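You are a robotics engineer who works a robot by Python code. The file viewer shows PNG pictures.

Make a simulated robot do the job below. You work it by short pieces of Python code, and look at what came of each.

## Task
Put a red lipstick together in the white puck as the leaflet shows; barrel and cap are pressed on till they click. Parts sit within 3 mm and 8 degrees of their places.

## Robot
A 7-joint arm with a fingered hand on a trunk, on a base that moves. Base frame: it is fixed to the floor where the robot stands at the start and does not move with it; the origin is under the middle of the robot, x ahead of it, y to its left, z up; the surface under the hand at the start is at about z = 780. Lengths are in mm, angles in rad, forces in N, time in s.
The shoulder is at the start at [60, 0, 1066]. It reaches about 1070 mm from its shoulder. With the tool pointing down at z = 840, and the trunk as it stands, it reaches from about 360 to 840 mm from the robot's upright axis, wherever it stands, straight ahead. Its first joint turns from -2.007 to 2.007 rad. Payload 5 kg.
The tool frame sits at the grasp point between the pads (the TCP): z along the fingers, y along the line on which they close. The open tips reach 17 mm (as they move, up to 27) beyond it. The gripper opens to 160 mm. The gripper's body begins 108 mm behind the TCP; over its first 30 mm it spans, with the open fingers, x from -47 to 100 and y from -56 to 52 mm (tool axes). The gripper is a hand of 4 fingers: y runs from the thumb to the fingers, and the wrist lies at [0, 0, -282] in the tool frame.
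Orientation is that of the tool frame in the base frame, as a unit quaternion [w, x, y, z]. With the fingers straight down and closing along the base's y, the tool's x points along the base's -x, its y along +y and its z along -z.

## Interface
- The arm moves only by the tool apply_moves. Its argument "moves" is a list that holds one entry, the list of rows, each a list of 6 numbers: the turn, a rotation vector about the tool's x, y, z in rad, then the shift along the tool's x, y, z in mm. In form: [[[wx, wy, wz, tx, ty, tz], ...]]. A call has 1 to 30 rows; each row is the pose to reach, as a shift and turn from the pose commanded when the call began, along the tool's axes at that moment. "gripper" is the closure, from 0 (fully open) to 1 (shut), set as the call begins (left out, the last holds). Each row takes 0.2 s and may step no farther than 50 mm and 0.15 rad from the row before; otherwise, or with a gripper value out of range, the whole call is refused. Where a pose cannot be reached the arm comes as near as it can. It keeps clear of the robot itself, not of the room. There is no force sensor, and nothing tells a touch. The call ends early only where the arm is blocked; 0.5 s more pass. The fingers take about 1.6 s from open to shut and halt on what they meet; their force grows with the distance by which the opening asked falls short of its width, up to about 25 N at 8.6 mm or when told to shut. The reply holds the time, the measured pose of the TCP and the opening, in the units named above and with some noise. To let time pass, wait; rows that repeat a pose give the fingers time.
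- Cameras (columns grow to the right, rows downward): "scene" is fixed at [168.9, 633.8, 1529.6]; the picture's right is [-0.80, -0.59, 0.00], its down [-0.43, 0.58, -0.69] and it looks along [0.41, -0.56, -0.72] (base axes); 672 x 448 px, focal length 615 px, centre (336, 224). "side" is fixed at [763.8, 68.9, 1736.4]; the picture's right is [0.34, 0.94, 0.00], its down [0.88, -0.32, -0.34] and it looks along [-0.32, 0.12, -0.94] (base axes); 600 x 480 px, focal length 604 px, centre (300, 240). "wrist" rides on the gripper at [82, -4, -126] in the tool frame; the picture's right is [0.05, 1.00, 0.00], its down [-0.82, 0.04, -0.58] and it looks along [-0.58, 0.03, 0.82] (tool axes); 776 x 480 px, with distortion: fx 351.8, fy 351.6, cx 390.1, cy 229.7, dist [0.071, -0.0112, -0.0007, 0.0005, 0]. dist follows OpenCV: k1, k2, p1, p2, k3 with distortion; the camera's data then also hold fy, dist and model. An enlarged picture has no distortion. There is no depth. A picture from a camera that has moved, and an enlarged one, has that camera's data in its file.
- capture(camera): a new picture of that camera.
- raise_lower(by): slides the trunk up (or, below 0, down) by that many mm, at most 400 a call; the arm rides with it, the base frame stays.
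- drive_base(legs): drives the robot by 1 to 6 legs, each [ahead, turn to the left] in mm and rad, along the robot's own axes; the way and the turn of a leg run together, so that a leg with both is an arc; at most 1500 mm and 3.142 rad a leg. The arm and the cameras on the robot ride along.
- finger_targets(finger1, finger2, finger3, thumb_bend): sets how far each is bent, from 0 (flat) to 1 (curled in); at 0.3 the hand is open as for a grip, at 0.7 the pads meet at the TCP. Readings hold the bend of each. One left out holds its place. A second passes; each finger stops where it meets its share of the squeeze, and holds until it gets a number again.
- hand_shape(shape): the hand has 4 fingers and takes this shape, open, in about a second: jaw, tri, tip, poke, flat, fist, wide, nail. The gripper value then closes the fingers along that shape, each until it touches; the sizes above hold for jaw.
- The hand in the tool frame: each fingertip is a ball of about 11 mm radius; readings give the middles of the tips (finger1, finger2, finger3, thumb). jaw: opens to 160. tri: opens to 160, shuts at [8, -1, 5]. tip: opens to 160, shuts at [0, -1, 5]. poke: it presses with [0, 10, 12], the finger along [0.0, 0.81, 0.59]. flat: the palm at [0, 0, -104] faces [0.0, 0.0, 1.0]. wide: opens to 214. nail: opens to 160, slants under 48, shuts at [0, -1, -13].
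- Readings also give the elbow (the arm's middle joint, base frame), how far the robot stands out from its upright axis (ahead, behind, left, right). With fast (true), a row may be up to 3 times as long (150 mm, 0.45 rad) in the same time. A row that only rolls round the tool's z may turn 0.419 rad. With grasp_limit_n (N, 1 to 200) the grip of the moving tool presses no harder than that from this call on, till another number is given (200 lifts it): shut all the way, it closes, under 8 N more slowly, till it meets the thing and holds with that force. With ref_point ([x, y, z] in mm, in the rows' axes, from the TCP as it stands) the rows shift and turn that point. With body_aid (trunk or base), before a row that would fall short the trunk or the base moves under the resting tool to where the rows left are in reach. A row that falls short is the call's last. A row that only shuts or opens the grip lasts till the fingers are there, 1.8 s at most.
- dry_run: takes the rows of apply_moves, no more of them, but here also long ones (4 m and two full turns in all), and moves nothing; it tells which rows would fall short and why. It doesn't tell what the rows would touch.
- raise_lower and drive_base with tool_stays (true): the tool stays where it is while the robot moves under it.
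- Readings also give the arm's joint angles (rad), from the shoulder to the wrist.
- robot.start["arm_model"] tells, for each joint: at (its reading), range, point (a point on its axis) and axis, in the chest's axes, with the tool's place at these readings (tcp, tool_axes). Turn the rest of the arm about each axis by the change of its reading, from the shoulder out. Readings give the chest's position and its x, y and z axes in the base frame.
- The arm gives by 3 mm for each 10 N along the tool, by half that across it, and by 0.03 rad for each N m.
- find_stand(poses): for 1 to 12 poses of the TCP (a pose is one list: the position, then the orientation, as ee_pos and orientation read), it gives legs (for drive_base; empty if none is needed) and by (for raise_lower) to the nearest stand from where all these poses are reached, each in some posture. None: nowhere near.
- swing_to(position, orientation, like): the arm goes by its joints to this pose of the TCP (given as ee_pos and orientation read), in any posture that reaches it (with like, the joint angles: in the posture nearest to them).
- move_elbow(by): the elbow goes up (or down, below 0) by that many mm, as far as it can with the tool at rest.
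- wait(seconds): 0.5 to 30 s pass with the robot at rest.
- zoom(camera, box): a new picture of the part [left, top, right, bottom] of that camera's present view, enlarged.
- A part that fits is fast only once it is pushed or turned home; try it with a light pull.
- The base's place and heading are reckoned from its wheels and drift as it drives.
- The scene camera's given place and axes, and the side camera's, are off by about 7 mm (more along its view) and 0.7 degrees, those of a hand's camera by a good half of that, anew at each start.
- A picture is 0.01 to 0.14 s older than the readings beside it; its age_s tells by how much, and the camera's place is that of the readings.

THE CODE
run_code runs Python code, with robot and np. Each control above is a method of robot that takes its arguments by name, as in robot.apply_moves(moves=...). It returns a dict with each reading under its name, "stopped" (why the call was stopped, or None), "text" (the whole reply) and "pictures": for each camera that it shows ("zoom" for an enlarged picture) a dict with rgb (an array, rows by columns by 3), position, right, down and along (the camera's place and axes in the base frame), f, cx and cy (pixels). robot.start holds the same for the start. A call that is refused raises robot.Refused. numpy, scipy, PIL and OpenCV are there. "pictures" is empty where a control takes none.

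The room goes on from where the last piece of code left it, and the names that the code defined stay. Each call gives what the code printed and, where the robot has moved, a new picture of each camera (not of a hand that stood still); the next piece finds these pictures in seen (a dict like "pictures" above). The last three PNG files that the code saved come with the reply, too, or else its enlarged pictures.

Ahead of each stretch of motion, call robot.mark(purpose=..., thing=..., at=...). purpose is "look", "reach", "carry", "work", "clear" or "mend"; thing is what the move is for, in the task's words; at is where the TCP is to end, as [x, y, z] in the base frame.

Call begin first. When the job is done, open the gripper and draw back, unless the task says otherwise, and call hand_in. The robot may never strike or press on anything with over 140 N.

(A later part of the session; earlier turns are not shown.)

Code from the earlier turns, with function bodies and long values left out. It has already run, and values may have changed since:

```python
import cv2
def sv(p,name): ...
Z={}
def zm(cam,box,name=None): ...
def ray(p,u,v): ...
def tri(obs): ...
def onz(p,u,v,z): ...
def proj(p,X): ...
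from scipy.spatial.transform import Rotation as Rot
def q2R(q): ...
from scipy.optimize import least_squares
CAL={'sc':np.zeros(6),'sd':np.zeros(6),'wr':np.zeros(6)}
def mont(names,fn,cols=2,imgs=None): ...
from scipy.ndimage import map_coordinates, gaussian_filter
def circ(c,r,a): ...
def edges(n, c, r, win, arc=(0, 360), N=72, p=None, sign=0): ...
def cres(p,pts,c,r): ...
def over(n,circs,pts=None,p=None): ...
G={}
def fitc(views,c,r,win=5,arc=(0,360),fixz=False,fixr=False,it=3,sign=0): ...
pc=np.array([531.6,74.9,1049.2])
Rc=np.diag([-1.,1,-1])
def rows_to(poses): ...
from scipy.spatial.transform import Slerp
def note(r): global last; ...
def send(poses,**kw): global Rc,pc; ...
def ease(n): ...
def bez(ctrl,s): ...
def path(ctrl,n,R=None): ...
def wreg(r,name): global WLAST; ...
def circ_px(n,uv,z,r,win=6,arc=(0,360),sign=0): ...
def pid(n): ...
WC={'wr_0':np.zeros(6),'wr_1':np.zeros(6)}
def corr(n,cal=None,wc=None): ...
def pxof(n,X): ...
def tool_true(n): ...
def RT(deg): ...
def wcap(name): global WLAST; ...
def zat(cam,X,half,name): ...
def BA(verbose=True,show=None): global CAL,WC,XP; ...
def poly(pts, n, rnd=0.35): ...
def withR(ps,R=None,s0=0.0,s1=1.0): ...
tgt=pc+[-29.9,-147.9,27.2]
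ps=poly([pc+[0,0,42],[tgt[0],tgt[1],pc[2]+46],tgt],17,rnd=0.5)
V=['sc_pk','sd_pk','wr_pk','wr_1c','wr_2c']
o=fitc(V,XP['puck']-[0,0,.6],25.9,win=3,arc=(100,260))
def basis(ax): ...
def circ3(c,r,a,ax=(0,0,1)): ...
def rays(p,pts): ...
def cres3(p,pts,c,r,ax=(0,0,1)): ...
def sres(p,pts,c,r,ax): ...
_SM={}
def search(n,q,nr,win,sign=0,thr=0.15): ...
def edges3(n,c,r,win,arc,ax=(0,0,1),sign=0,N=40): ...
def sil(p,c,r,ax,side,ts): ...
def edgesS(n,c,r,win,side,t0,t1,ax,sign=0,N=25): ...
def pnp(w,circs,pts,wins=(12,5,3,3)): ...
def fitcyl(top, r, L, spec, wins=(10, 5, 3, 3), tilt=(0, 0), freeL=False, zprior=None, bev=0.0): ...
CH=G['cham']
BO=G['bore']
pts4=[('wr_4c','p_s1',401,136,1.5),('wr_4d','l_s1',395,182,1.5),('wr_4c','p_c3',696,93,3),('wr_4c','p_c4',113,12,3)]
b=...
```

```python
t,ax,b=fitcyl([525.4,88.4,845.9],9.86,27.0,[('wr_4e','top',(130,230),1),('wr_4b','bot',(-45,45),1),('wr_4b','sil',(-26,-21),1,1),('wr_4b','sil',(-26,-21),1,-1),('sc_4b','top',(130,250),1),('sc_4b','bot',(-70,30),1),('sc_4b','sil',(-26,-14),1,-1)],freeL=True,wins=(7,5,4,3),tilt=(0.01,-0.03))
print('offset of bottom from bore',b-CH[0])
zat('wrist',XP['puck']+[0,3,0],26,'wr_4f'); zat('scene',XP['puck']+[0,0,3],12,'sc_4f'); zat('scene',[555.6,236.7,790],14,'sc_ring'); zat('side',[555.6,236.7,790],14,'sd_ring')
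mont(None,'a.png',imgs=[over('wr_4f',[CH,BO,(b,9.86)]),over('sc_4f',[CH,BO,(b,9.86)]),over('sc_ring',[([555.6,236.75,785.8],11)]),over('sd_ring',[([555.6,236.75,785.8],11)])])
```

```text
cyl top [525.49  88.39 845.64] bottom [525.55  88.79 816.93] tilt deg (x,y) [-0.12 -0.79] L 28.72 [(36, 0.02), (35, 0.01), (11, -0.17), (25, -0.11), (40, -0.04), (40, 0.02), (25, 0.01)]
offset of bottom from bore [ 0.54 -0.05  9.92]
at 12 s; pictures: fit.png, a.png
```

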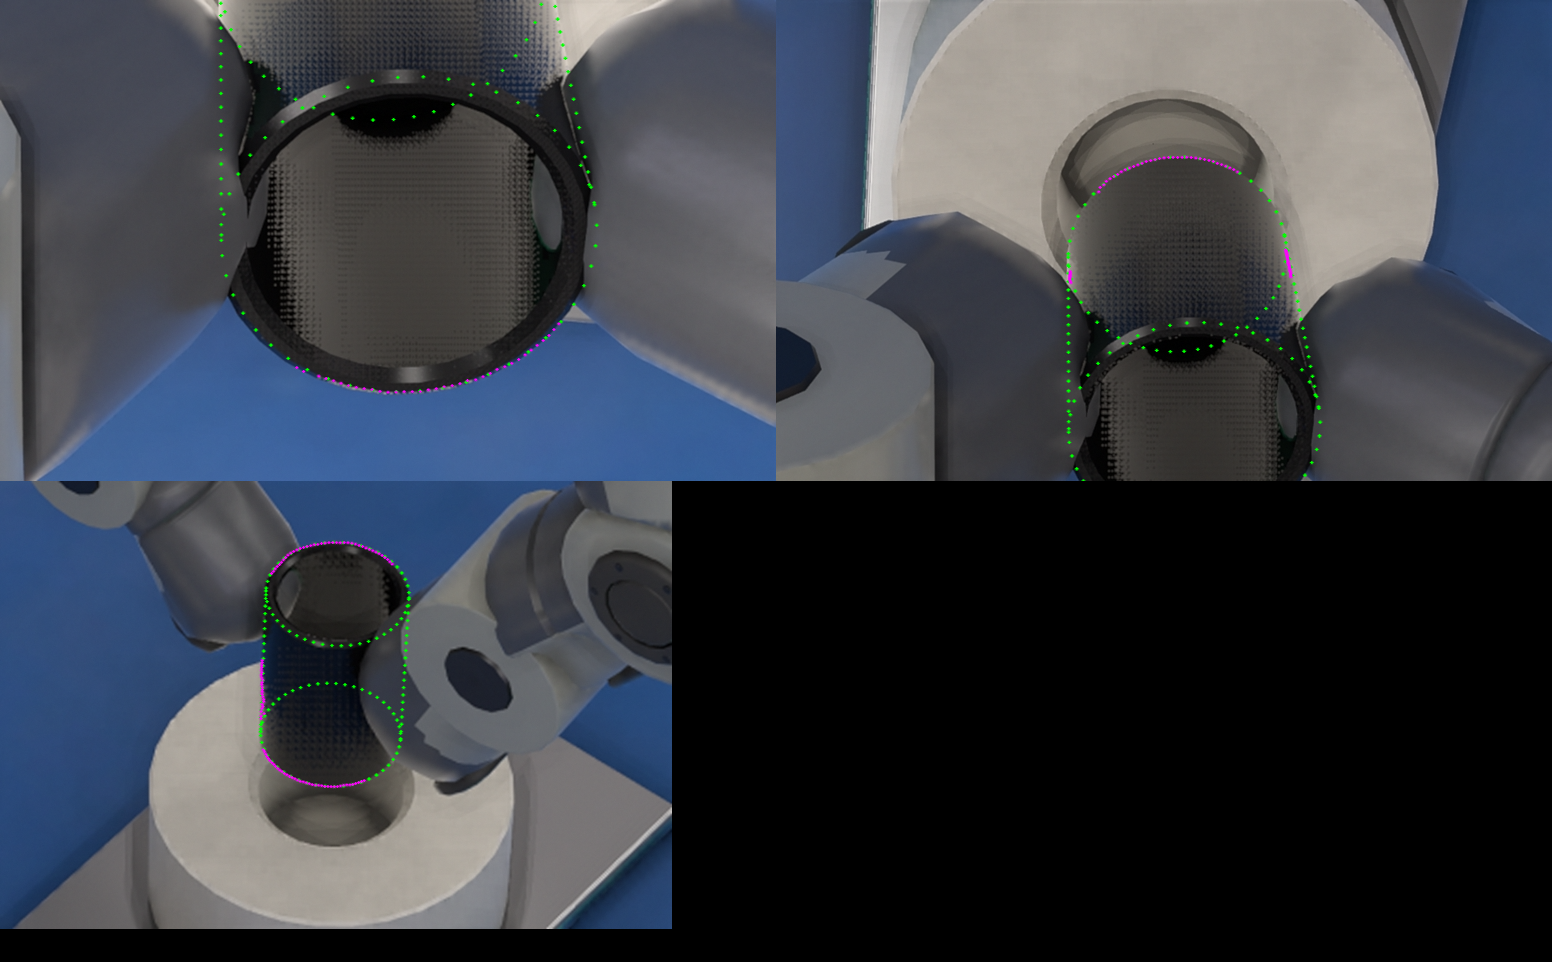

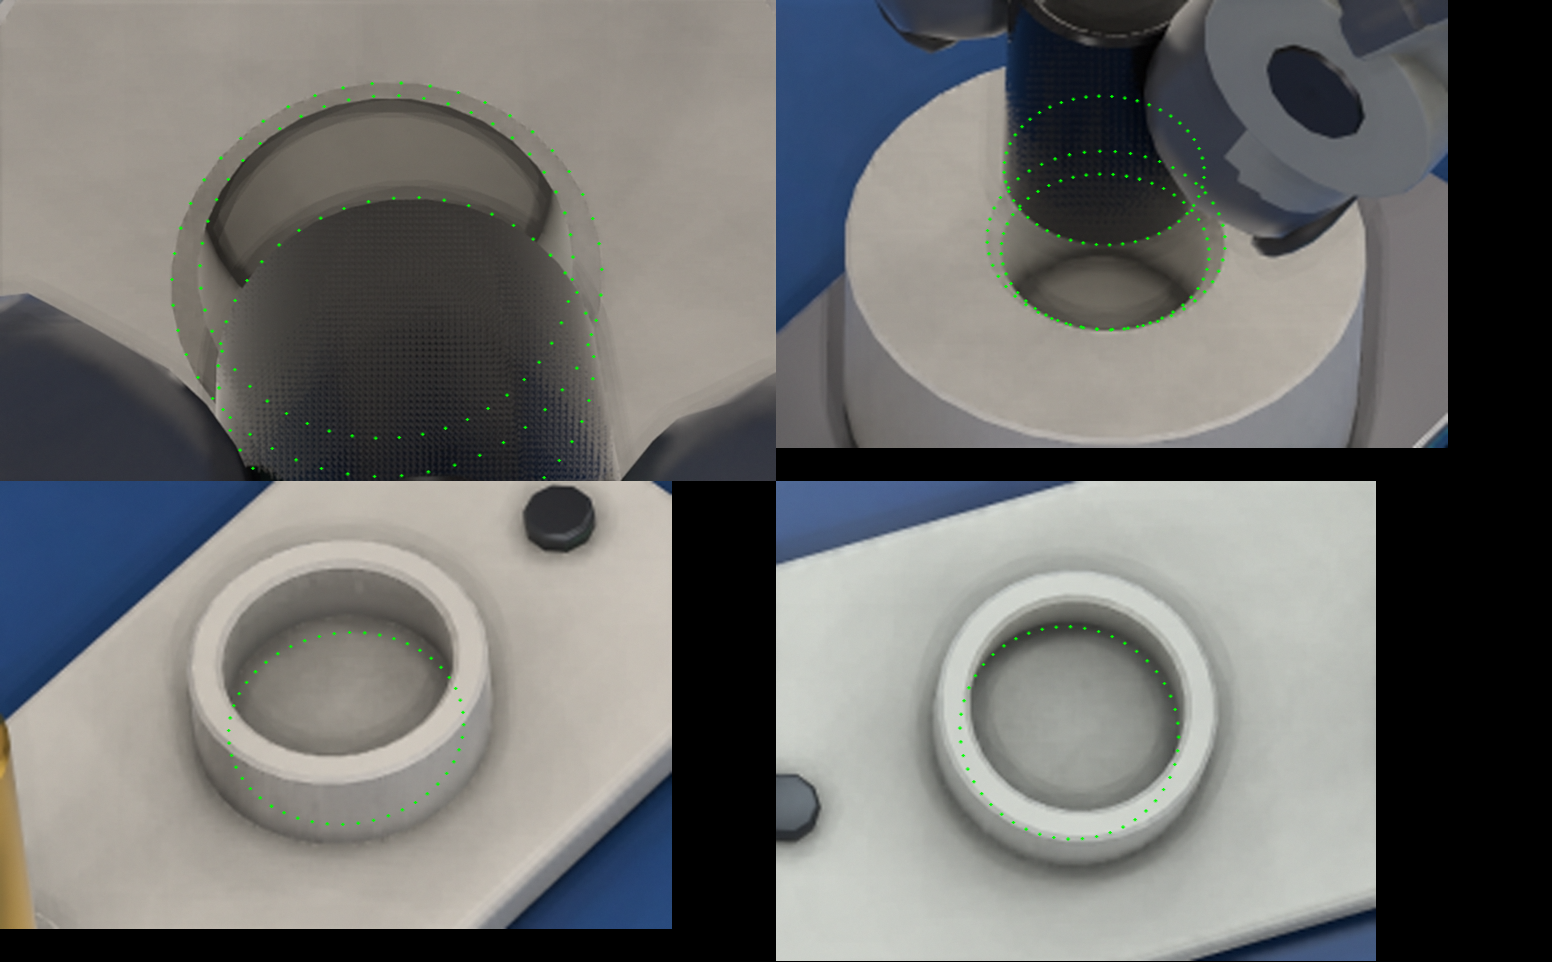

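```python
p1=pc+[-0.5,0.2,0]
dz=[1.5,4.5,8,11,14,17,19.5,20.8]
tgt=p1-[0,0,dz[-1]]
robot.mark(purpose='carry',thing='black base',at=tgt.tolist())
r=send([(p1-[0,0,d],Rc) for d in dz])
wcap('wr_5')
zat('wrist',XP['puck']+[0,0,8],60,'wr_5a');zat('scene',XP['puck']+[0,0,8],24,'sc_5')
top=np.array([525,88.85,824.9])
mont(None,'a.png',imgs=[over('wr_5a',[(top,9.86),CH]),over('sc_5',[(top,9.86),CH])])
```

```text
t 13.8 cmd [524.76  89.75 825.04] ee [524.5, 89.0, 824.2] rot err [-2.8  2.5 -0.1] w 14.7 stopped None 
 tips [[30.6, 99.3, 3.1], [0.2, 16.5, 7.8], [-30.8, 98.9, 3.4], [-0.1, -20.0, 2.5]] bend [0.23, 0.67, 0.23, 0.65] 
 q [-0.319, 0.433, -0.141, 2.084, -0.089, 0.677, -0.054] chest [0.5, 0.4, 1066.2]
at 14 s; pictures: scene, wrist, side, a.png
```

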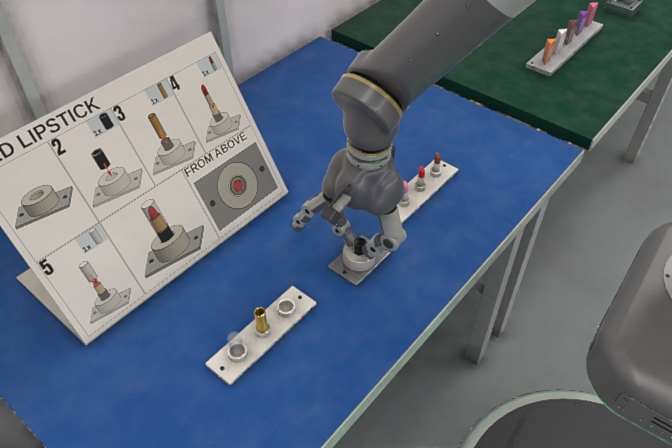

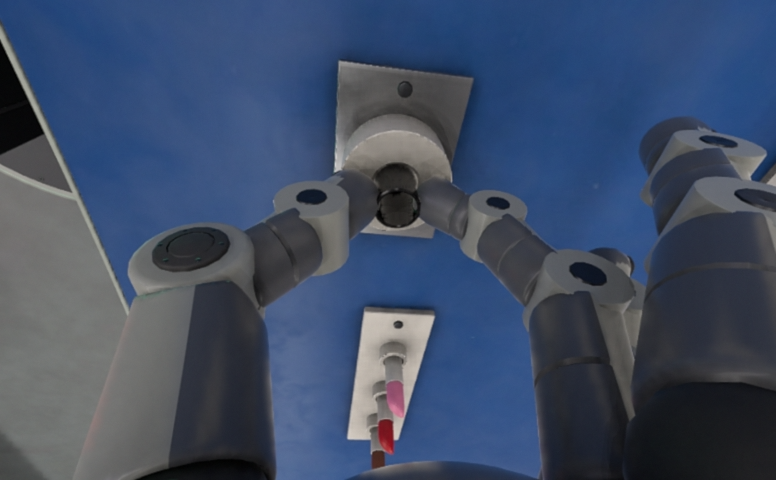

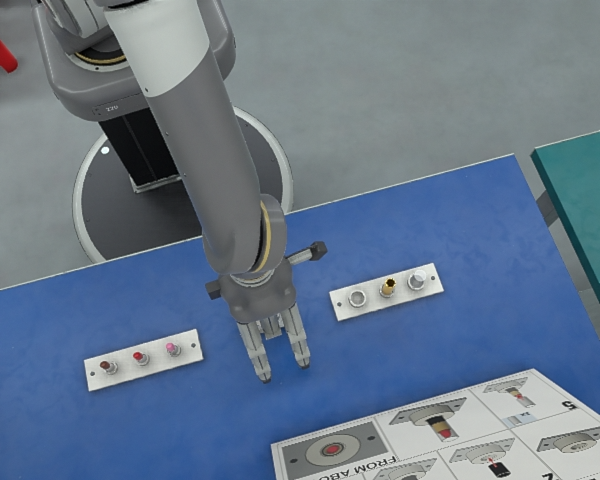

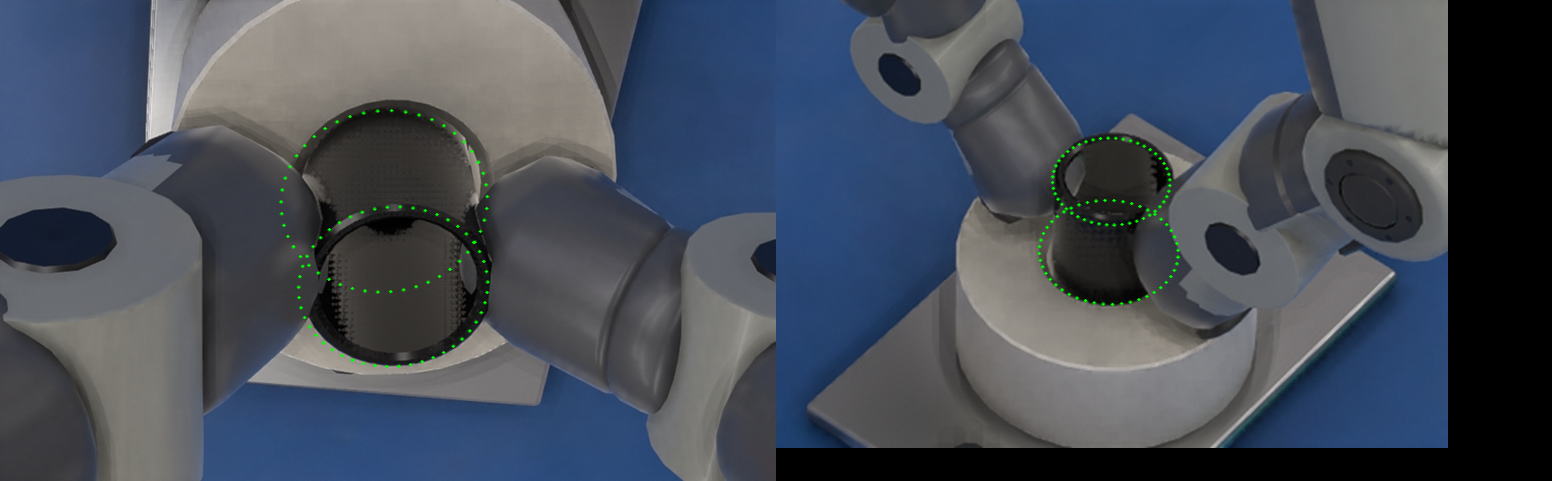

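```python
up=pc+[0,0,22]
robot.mark(purpose='clear',thing='black base',at=up.tolist())
tgt=np.array([559.2,287.2,833.4])
r=send([(pc+[0,0,0.2],Rc),(pc+[0,0,0.8],Rc)],gripper=0.78)
robot.mark(purpose='reach',thing='gold barrel',at=tgt.tolist())
ps=poly([[pc[0],pc[1],872],[tgt[0],tgt[1],880],tgt],18,rnd=0.6)
r=send(withR(ps,RT(3.3)))
wcap('wr_6')
zat('wrist',XP['bar_top']-[0,0,18],70,'wr_6a'); zat('wrist',XP['cap_top']-[0,0,18],60,'wr_6b'); zat('wrist',XP['puck']+[0,0,5],42,'wr_6c'); zat('scene',XP['puck']+[0,0,8],18,'sc_6'); zat('side',XP['puck']+[0,0,12],18,'sd_6')
top=np.array([525,88.85,823.7])
mont(None,'a.png',imgs=[over('wr_6a',[(XP['bar_top'],7.85)]),over('wr_6b',[(XP['cap_top'],9.86)]),over('wr_6c',[(top,9.86),CH]),over('sc_6',[(top,9.86),CH])])
mont(None,'b.png',imgs=[over('sd_6',[(top,9.86),CH])],cols=1)
```

```text
t 15.4 cmd [524.76  89.75 825.84] ee [524.3, 89.1, 823.9] rot err [-2.8  2.5 -0.1] w 36.2 stopped None 
 tips [[30.3, 125.0, -15.5], [0.3, 29.3, 6.0], [-29.4, 124.5, -14.6], [1.0, -31.8, 3.8]] bend [0.01, 0.61, 0.01, 0.61] 
 q [-0.321, 0.433, -0.143, 2.086, -0.089, 0.675, -0.052] chest [0.7, 0.4, 1066.0]
t 19.5 cmd [559.2 287.2 833.4] ee [559.1, 286.7, 833.3] rot err [-1.4 -0.4 -1.5] w 35.5 stopped None 
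 tips [[30.2, 123.6, -14.3], [0.3, 29.3, 6.0], [-29.4, 124.5, -14.6], [0.0, -29.9, 3.8]] bend [0.01, 0.61, 0.01, 0.61] 
 q [-0.628, 0.611, -0.122, 1.737, -0.168, 0.871, 0.26] chest [0.8, 0.5, 1066.0]
at 19 s; pictures: scene, wrist, side, a.png, b.png
```

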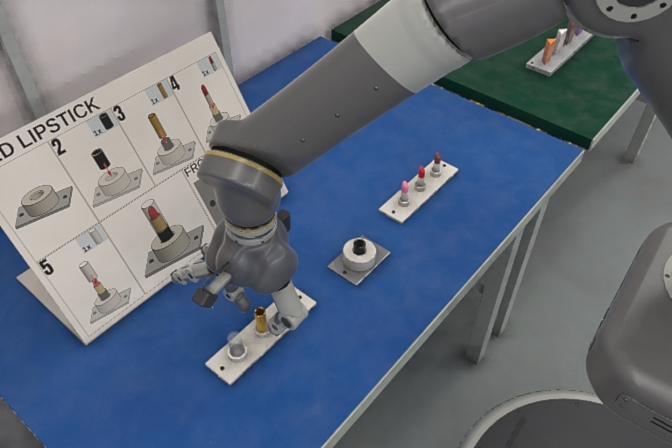

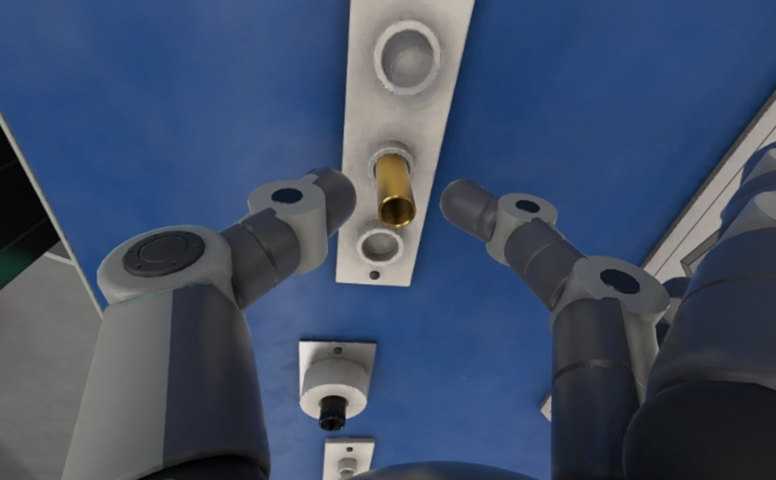

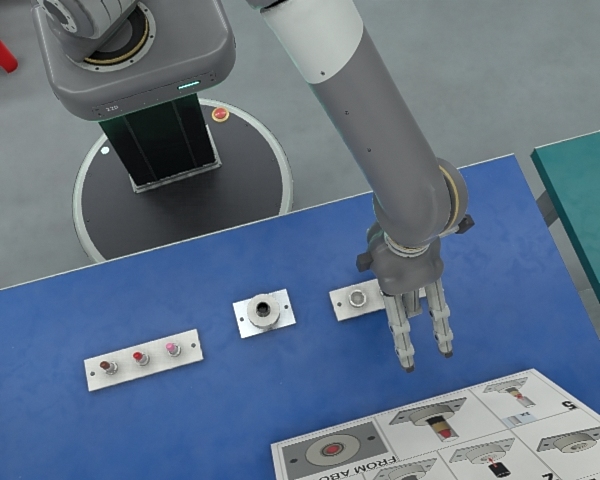

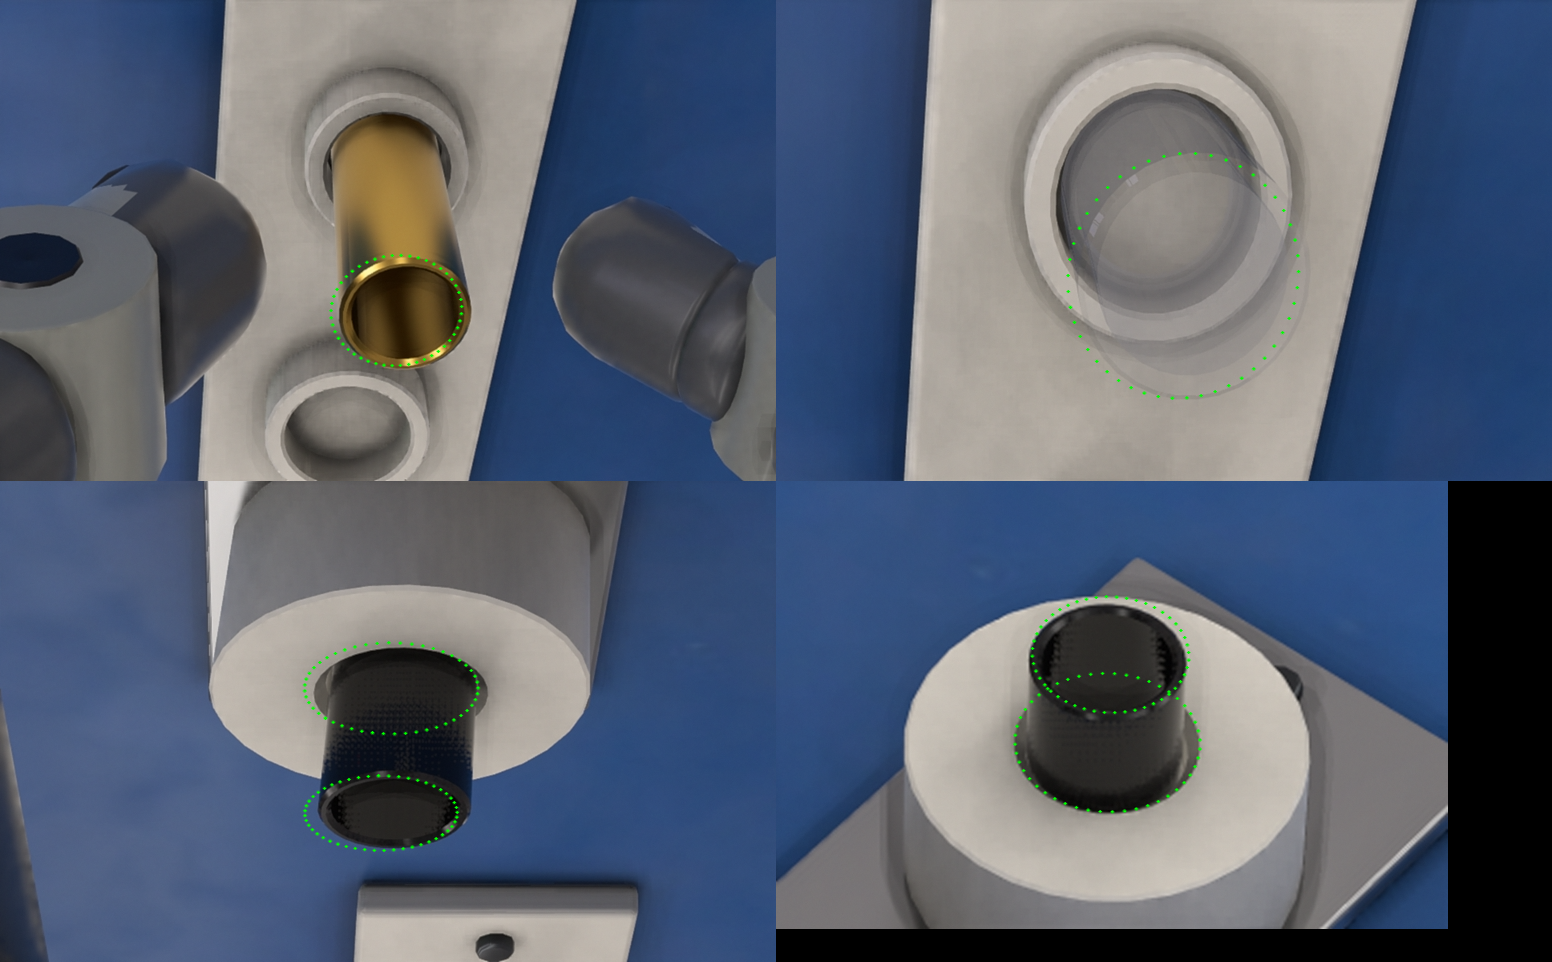

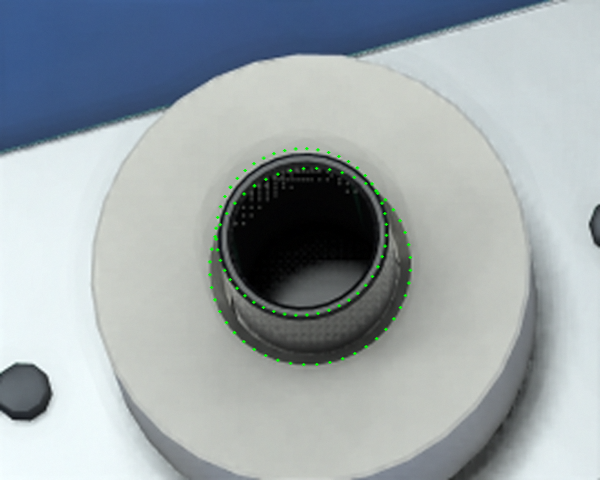

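```python
o=fitc(['sd_6','sc_6'],[525.4,88.9,822.8],9.86,win=4,arc=(80,280),sign=1); print('base top',o); BT=o[0]
o=fitc(['sd_6'],BT+[0,0,0.1],8.65,win=3,arc=(0,360),sign=1,fixz=True); print('base inner',o)
o2=circ_px('wr_6a',(404,312),834.9,7.85,arc=(80,280))
o3=circ_px('wr_6b',(416,277),829.4,9.86,arc=(80,280),win=4)
zat('wrist',XP['r_s1'],40,'wr_6d')
print(proj(corr('wr_6d'),[XP['r_s1'],XP['r_c1'],XP['r_c2']]))
mont(None,'a.png',imgs=[over('wr_6b',[o3[1:]]),Z['wr_6d']['rgb'],over('sd_6',[(BT,9.86),o[:2]]),over('sc_6',[(BT,9.86)])])
```

```text
base top (array([525.31,  88.95, 822.08]), np.float64(9.955565423829029), 0.027889416307952608, [72, 72])
base inner (array([525.19,  88.93, 822.18]), np.float64(8.842972892945133), 0.01599937391493178, [72])
wr_6a centre [560.18 286.44 834.9 ] r 8.01 res 0.070 [72] (np.float64(404.4), np.float64(313.0))
wr_6b centre [563.52 336.5  829.4 ] r 10.03 res 0.077 [72] (np.float64(417.0), np.float64(278.9))
[[386.99 241.17]
 [594.89 304.92]
 [155.94 278.52]]
at 19 s; pictures: a.png
```

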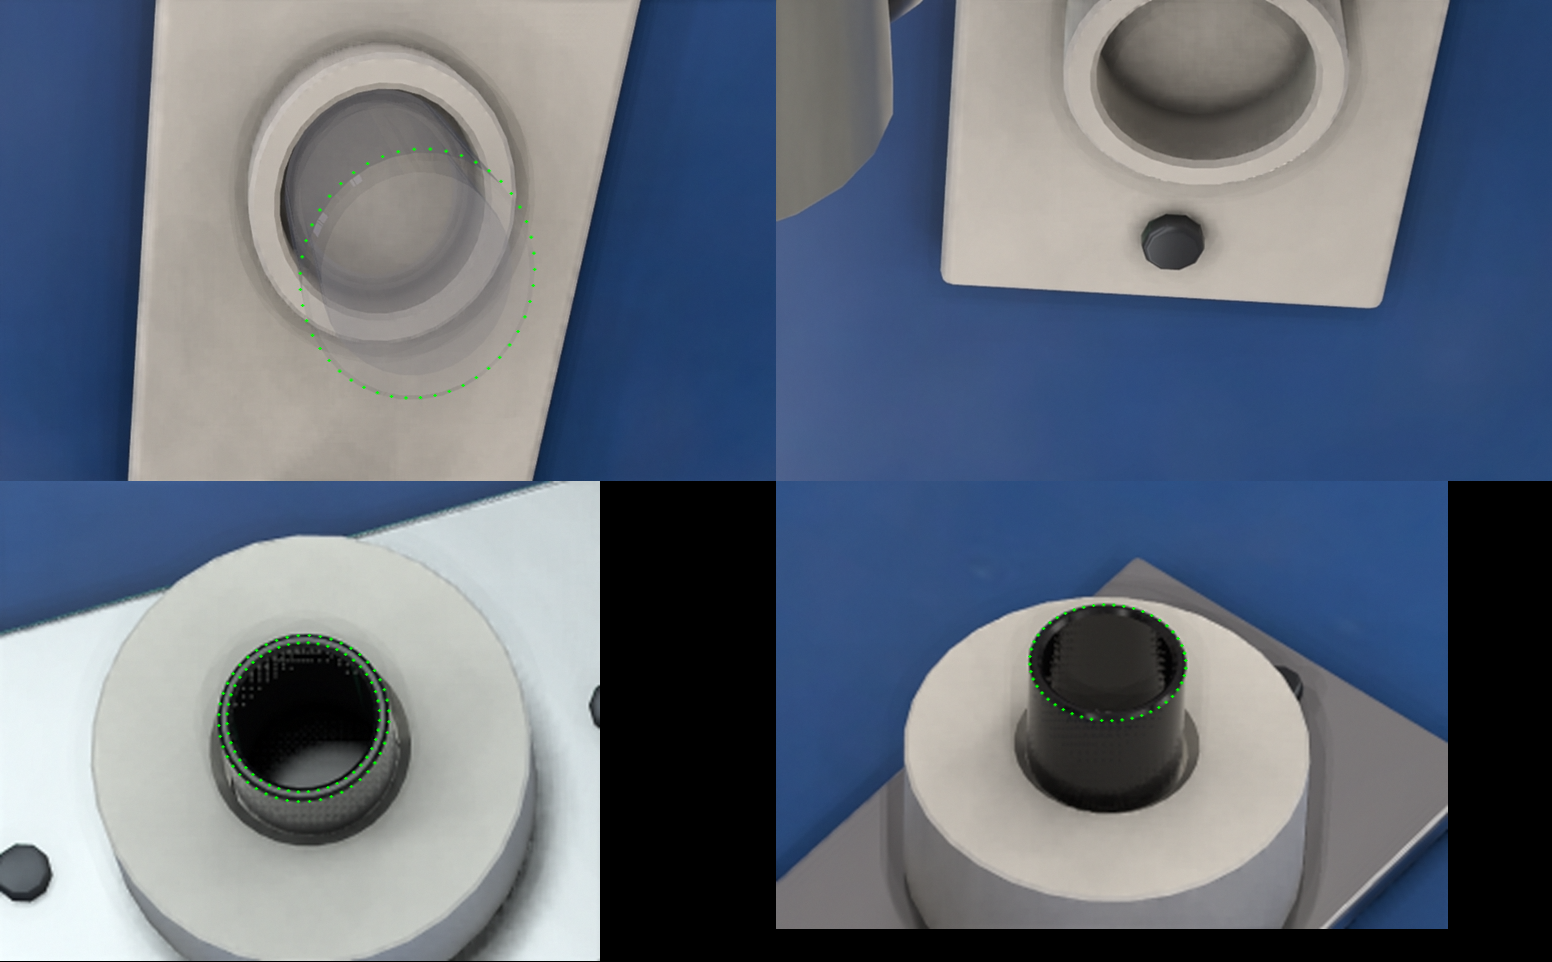

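```python
o4=circ_px('wr_6c',(401,211),807.0,11.8,arc=(-110,110),win=4)
pts=[('wr_6a','bar_top',404.4,313.0,1.0),('wr_6b','cap_top',417,276,2.0),('wr_6d','r_s1',397,244,1.0),('wr_6d','r_c1',605,309,3),('wr_6d','r_c2',164,283,3),('wr_6c','l_s1',494,468,1.5),('wr_6c','puck',o4[0][1],o4[0][2],2)]
pt,Rt=pnp('wr_6',[],pts,wins=(0,))
print('barrel top in tool',Rt.T@(XP['bar_top']-pt))
p2,R2=tool_true('wr_4'); print('base top in tool when held',R2.T@(np.array([525.49,88.39,845.64])-p2), R2.T@(np.array([525.55,88.79,816.93])-p2))
print('grip pt',pt+Rt@np.array([0,-1.2,5.3]),XP['bar_top'])
```

```text
wr_6c centre [526.26  87.51 807.  ] r 11.87 res 0.026 [72] (np.float64(400.8), np.float64(212.8))
pnp wr_6 [-0.68 -0.72 -0.81] [ 1.5   0.35 -2.01] circ res [] pts [[-0.3, -0.9], [0.8, 1.1], [-0.0, 0.6], [0.6, -0.6], [0.8, -0.5], [-0.1, -1.8], [-0.8, 1.7]]
  tool [559.55 286.81 832.4 ] off [ 0.35 -0.39 -1.  ] rot [ 1.12  3.11 -1.52]
barrel top in tool [-0.23 -0.26 -2.48]
base top in tool when held [-1.22 -0.37  0.74] [-0.75 -1.68 29.42]
grip pt [558.64 286.81 827.04] [559.16 286.57 834.86]
at 19 s; pictures: none, as the robot has not moved
```

```python
tgt=pc+[0.2,0.2,1.2]
robot.mark(purpose='reach',thing='gold barrel',at=tgt.tolist())
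r=send([(tgt,Rc)]*5,gripper=1.0,grasp_limit_n=10)
wcap('wr_7')
zat('wrist',XP['bar_top']-[0,0,18],60,'wr_7a');zat('scene',XP['bar_top']-[0,0,15],28,'sc_7')
mont(None,'a.png',imgs=[over('wr_7a',[(XP['bar_top'],7.85)]),over('sc_7',[(XP['bar_top'],7.85)])])
```

```text
t 20.9 cmd [559.4 287.4 834.6] ee [559.8, 287.1, 833.8] rot err [-1.4 -0.4 -1.5] w 11.2 stopped None 
 tips [[30.0, 122.7, -12.8], [-0.5, 16.5, 6.2], [-29.6, 121.6, -12.6], [0.0, -18.9, 4.1]] bend [0.03, 0.67, 0.04, 0.67] 
 q [-0.63, 0.609, -0.122, 1.737, -0.169, 0.876, 0.26] chest [0.8, 0.5, 1066.0]
at 21 s; pictures: scene, wrist, side, a.png
```

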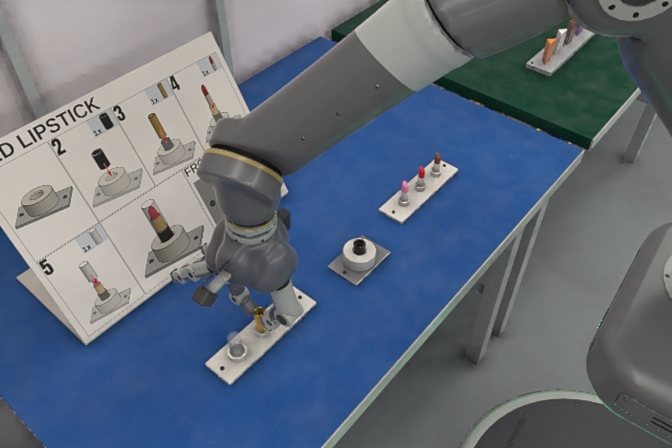

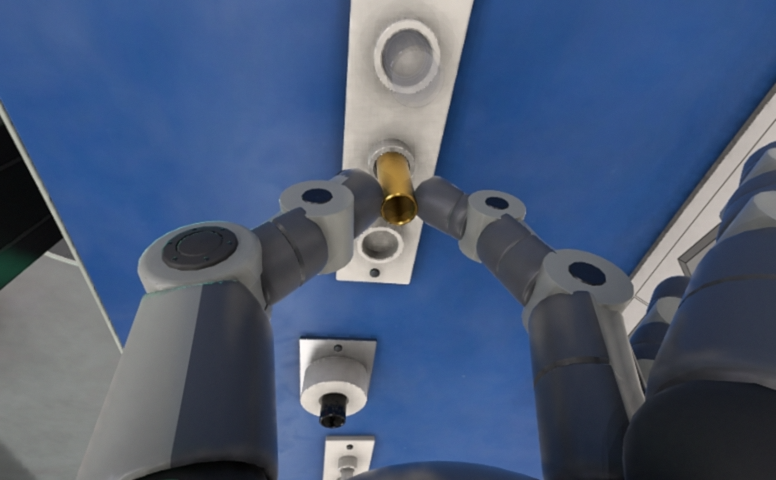

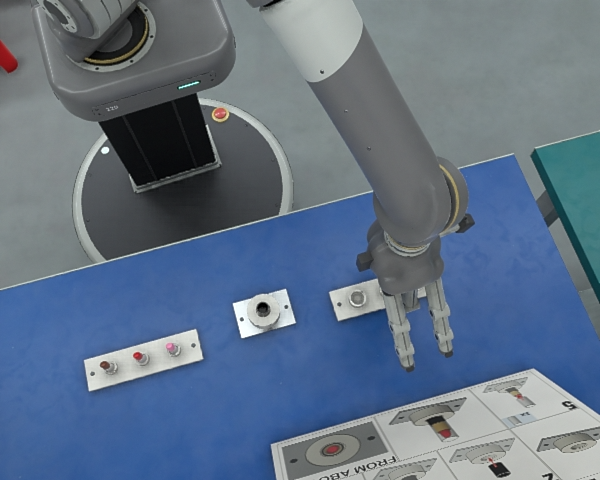

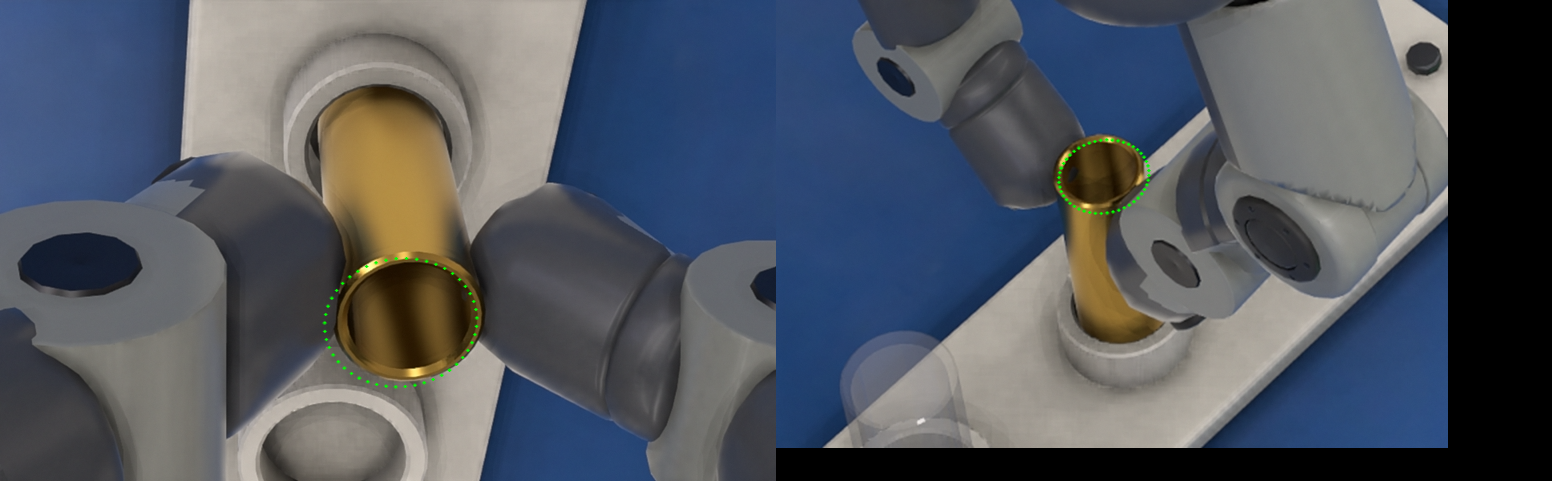

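```python
PG_bar=pc.copy()
tgt=pc+[525.3-559.8-0.2,88.95-286.6-0.45,39.5]
ps=poly([pc+[0,0,50],[tgt[0],tgt[1],pc[2]+60],tgt],19,rnd=0.55)
robot.mark(purpose='carry',thing='gold barrel',at=tgt.tolist())
r=send(withR(ps))
wcap('wr_8')
zat('wrist',BT+[0,0,2],36,'wr_8a');zat('wrist',BT+[0,0,42],36,'wr_8b');zat('wrist',XP['p_s1']+[0,-15,0],45,'wr_8c');zat('scene',BT+[0,0,22],26,'sc_8'); zat('wrist',XP['l_s1']+[0,-10,0],40,'wr_8d')
mont(None,'a.png',imgs=[over('wr_8a',[(BT,9.9),CH]),Z['wr_8b']['rgb'],over('wr_8c',[(XP['p_s1'],3.5)]),over('sc_8',[(BT,9.9)]),over('wr_8d',[(XP['l_s1'],3.5)])])
```

```text
t 24.8 cmd [524.7  89.3 874.1] ee [525.1, 88.9, 873.3] rot err [-1.4 -0.4 -1.5] w 11.9 stopped None 
 tips [[30.0, 95.5, 4.3], [0.2, 15.3, 6.0], [-29.4, 95.4, 4.6], [-0.2, -17.8, 3.9]] bend [0.27, 0.68, 0.27, 0.67] 
 q [-0.349, 0.335, -0.175, 2.07, -0.134, 0.798, -0.077] chest [0.9, 0.5, 1066.0]
at 25 s; pictures: scene, wrist, side, a.png
```

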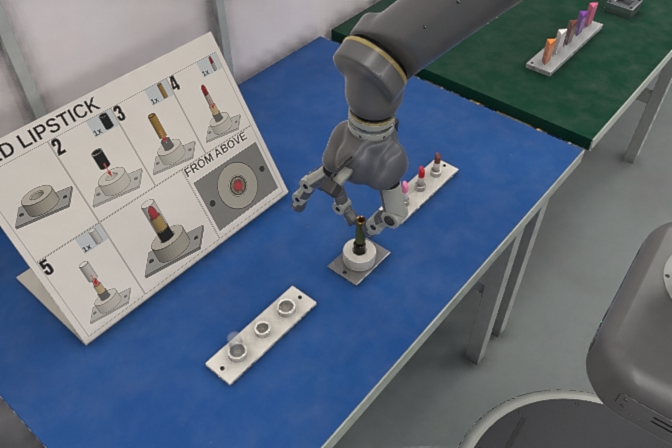

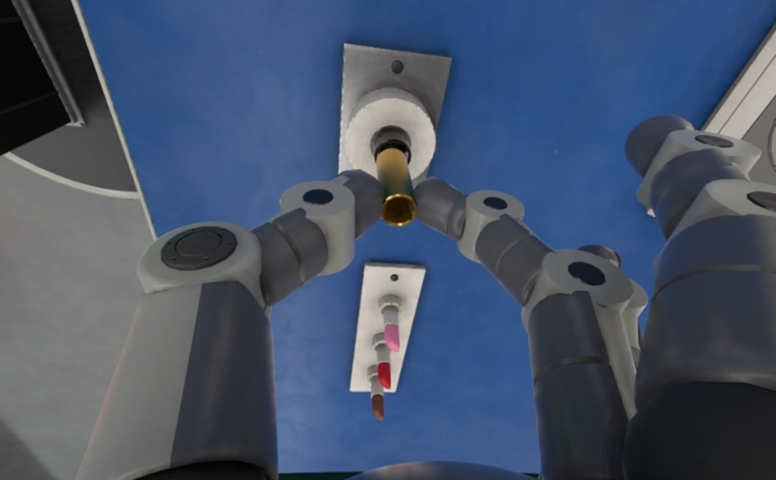

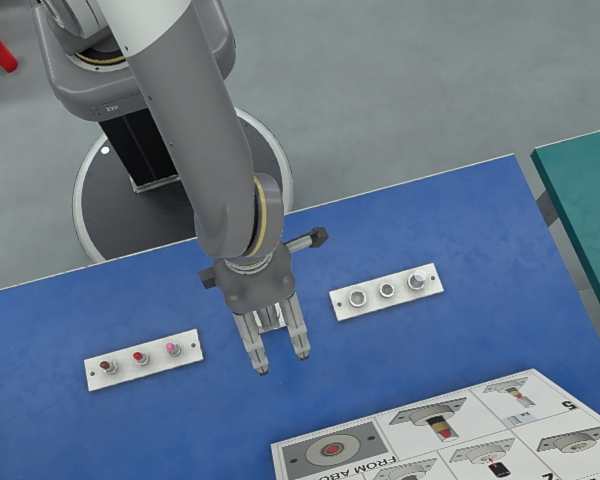

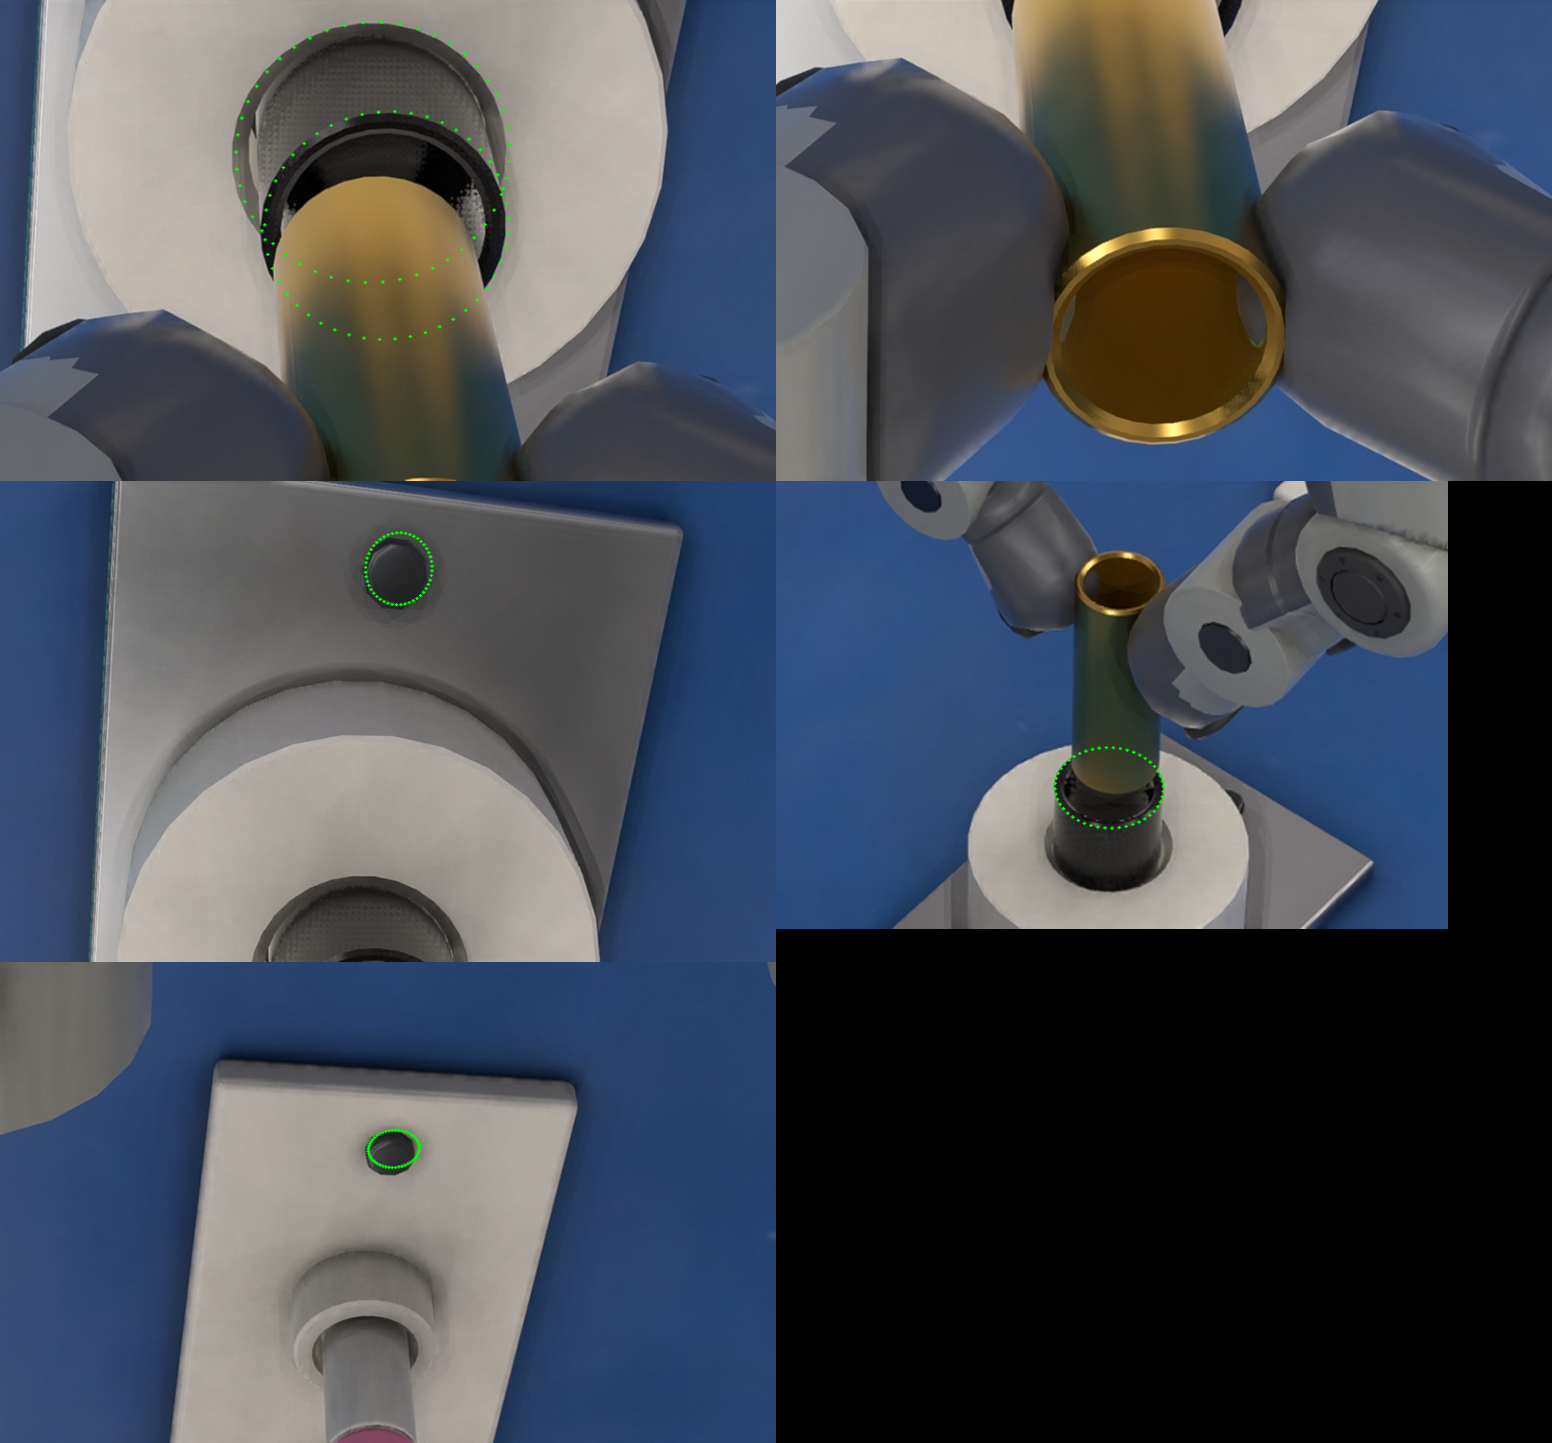

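```python
pts=[('wr_8c','p_s1',397,92,3),('wr_8d','l_s1',391,190,2)]
pt,Rt=pnp('wr_8',[('wr_8a',CH[0],CH[1],(-95,95),1),('wr_8a',BT,9.9,(-100,100),1)],pts,wins=(7,4,3))
zat('scene',BT+[0,0,4],13,'sc_8b')
spec=[('wr_8b','top',(140,220),0),('wr_8a','bot',(-60,60),-1),('wr_8b','sil',(-38,-12),0,1),('wr_8b','sil',(-38,-14),0,-1),('sc_8','top',(130,250),0),('sc_8b','bot',(-60,60),-1),('sc_8','sil',(-36,-10),0,-1)]
t,ax,b=fitcyl([525.1,88.5,874.2],7.9,45.8,spec,freeL=True,wins=(10,6,4,3),tilt=(0.0,0.0))
print('offset of bottom from base mouth',b-BT, 'top',t-BT)
```

```text
pnp wr_8 [ 0.18 -0.11 -0.4 ] [ 0.58 -0.81  0.24] circ res [(40, 0.004), (37, -0.005)] pts [[-1.8, -3.5], [-0.2, -1.0]]
  tool [524.16  89.66 874.1 ] off [-0.54  0.36 -0.  ] rot [-2.33  2.52 -3.  ]
cyl top [525.22  86.22 872.2 ] bottom [524.29  88.98 829.34] tilt deg (x,y) [ 1.24 -3.69] L 42.96 [(40, 0.03), (39, -0.01), (12, 0.11), (24, 0.09), (35, -0.03), (38, -0.0), (20, 0.26)]
offset of bottom from base mouth [-1.02  0.03  7.26] top [-0.09 -2.73 50.12]
at 25 s; pictures: fit.png
```

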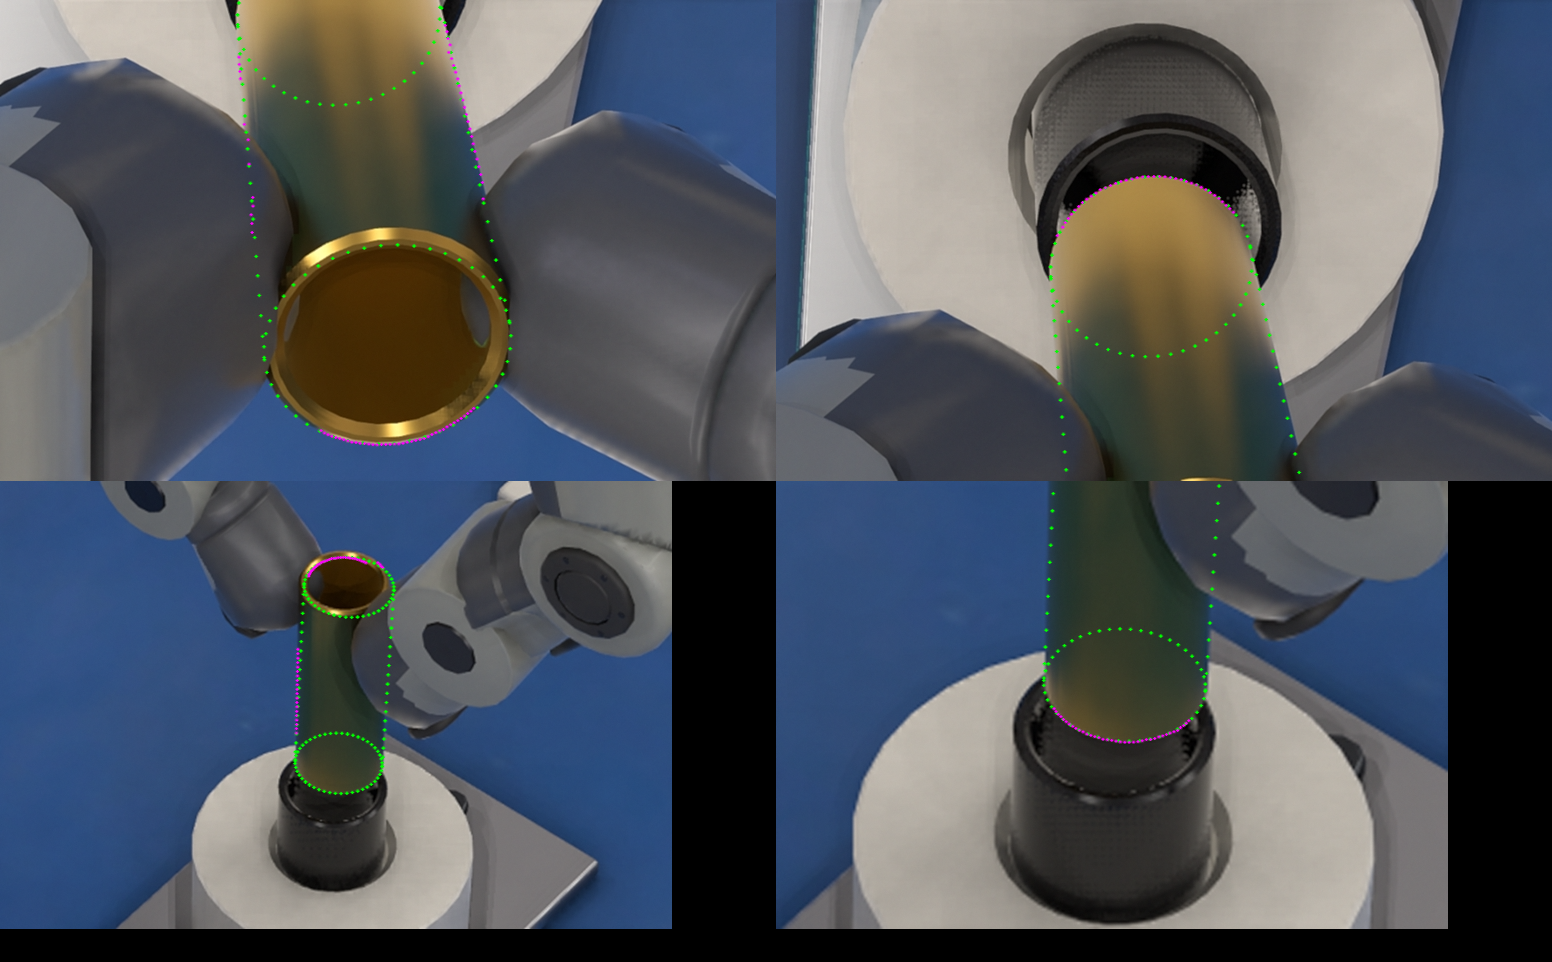

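```python
zat('scene',t+[0,0,-4],13,'sc_8c')
spec=[('wr_8b','top',(140,220),0),('wr_8b','top',(-45,45),-1),('wr_8a','bot',(-60,60),-1),('wr_8b','sil',(-40,-28),0,1),('wr_8b','sil',(-40,-28),0,-1),('sc_8c','top',(130,240),-1),('sc_8b','bot',(-60,60),-1),('sc_8b','sil',(-38,-25),0,-1)]
t,ax,b=fitcyl([525.4,88.2,874.0],7.9,45.3,spec,freeL=True,wins=(9,6,4,3),tilt=(0.022,-0.015))
print('offset of bottom from base mouth',b-BT, 'top',t-BT)
```

```text
cyl top [524.68  89.23 875.96] bottom [524.2   88.82 829.7 ] tilt deg (x,y) [0.6  0.51] L 46.26 [(40, -0.02), (40, 0.0), (39, 0.05), (18, -0.06), (25, 0.04), (30, 0.12), (38, -0.02), (25, -0.12)]
offset of bottom from base mouth [-1.11 -0.13  7.62] top [-0.63  0.28 53.88]
at 25 s; pictures: fit.png
```

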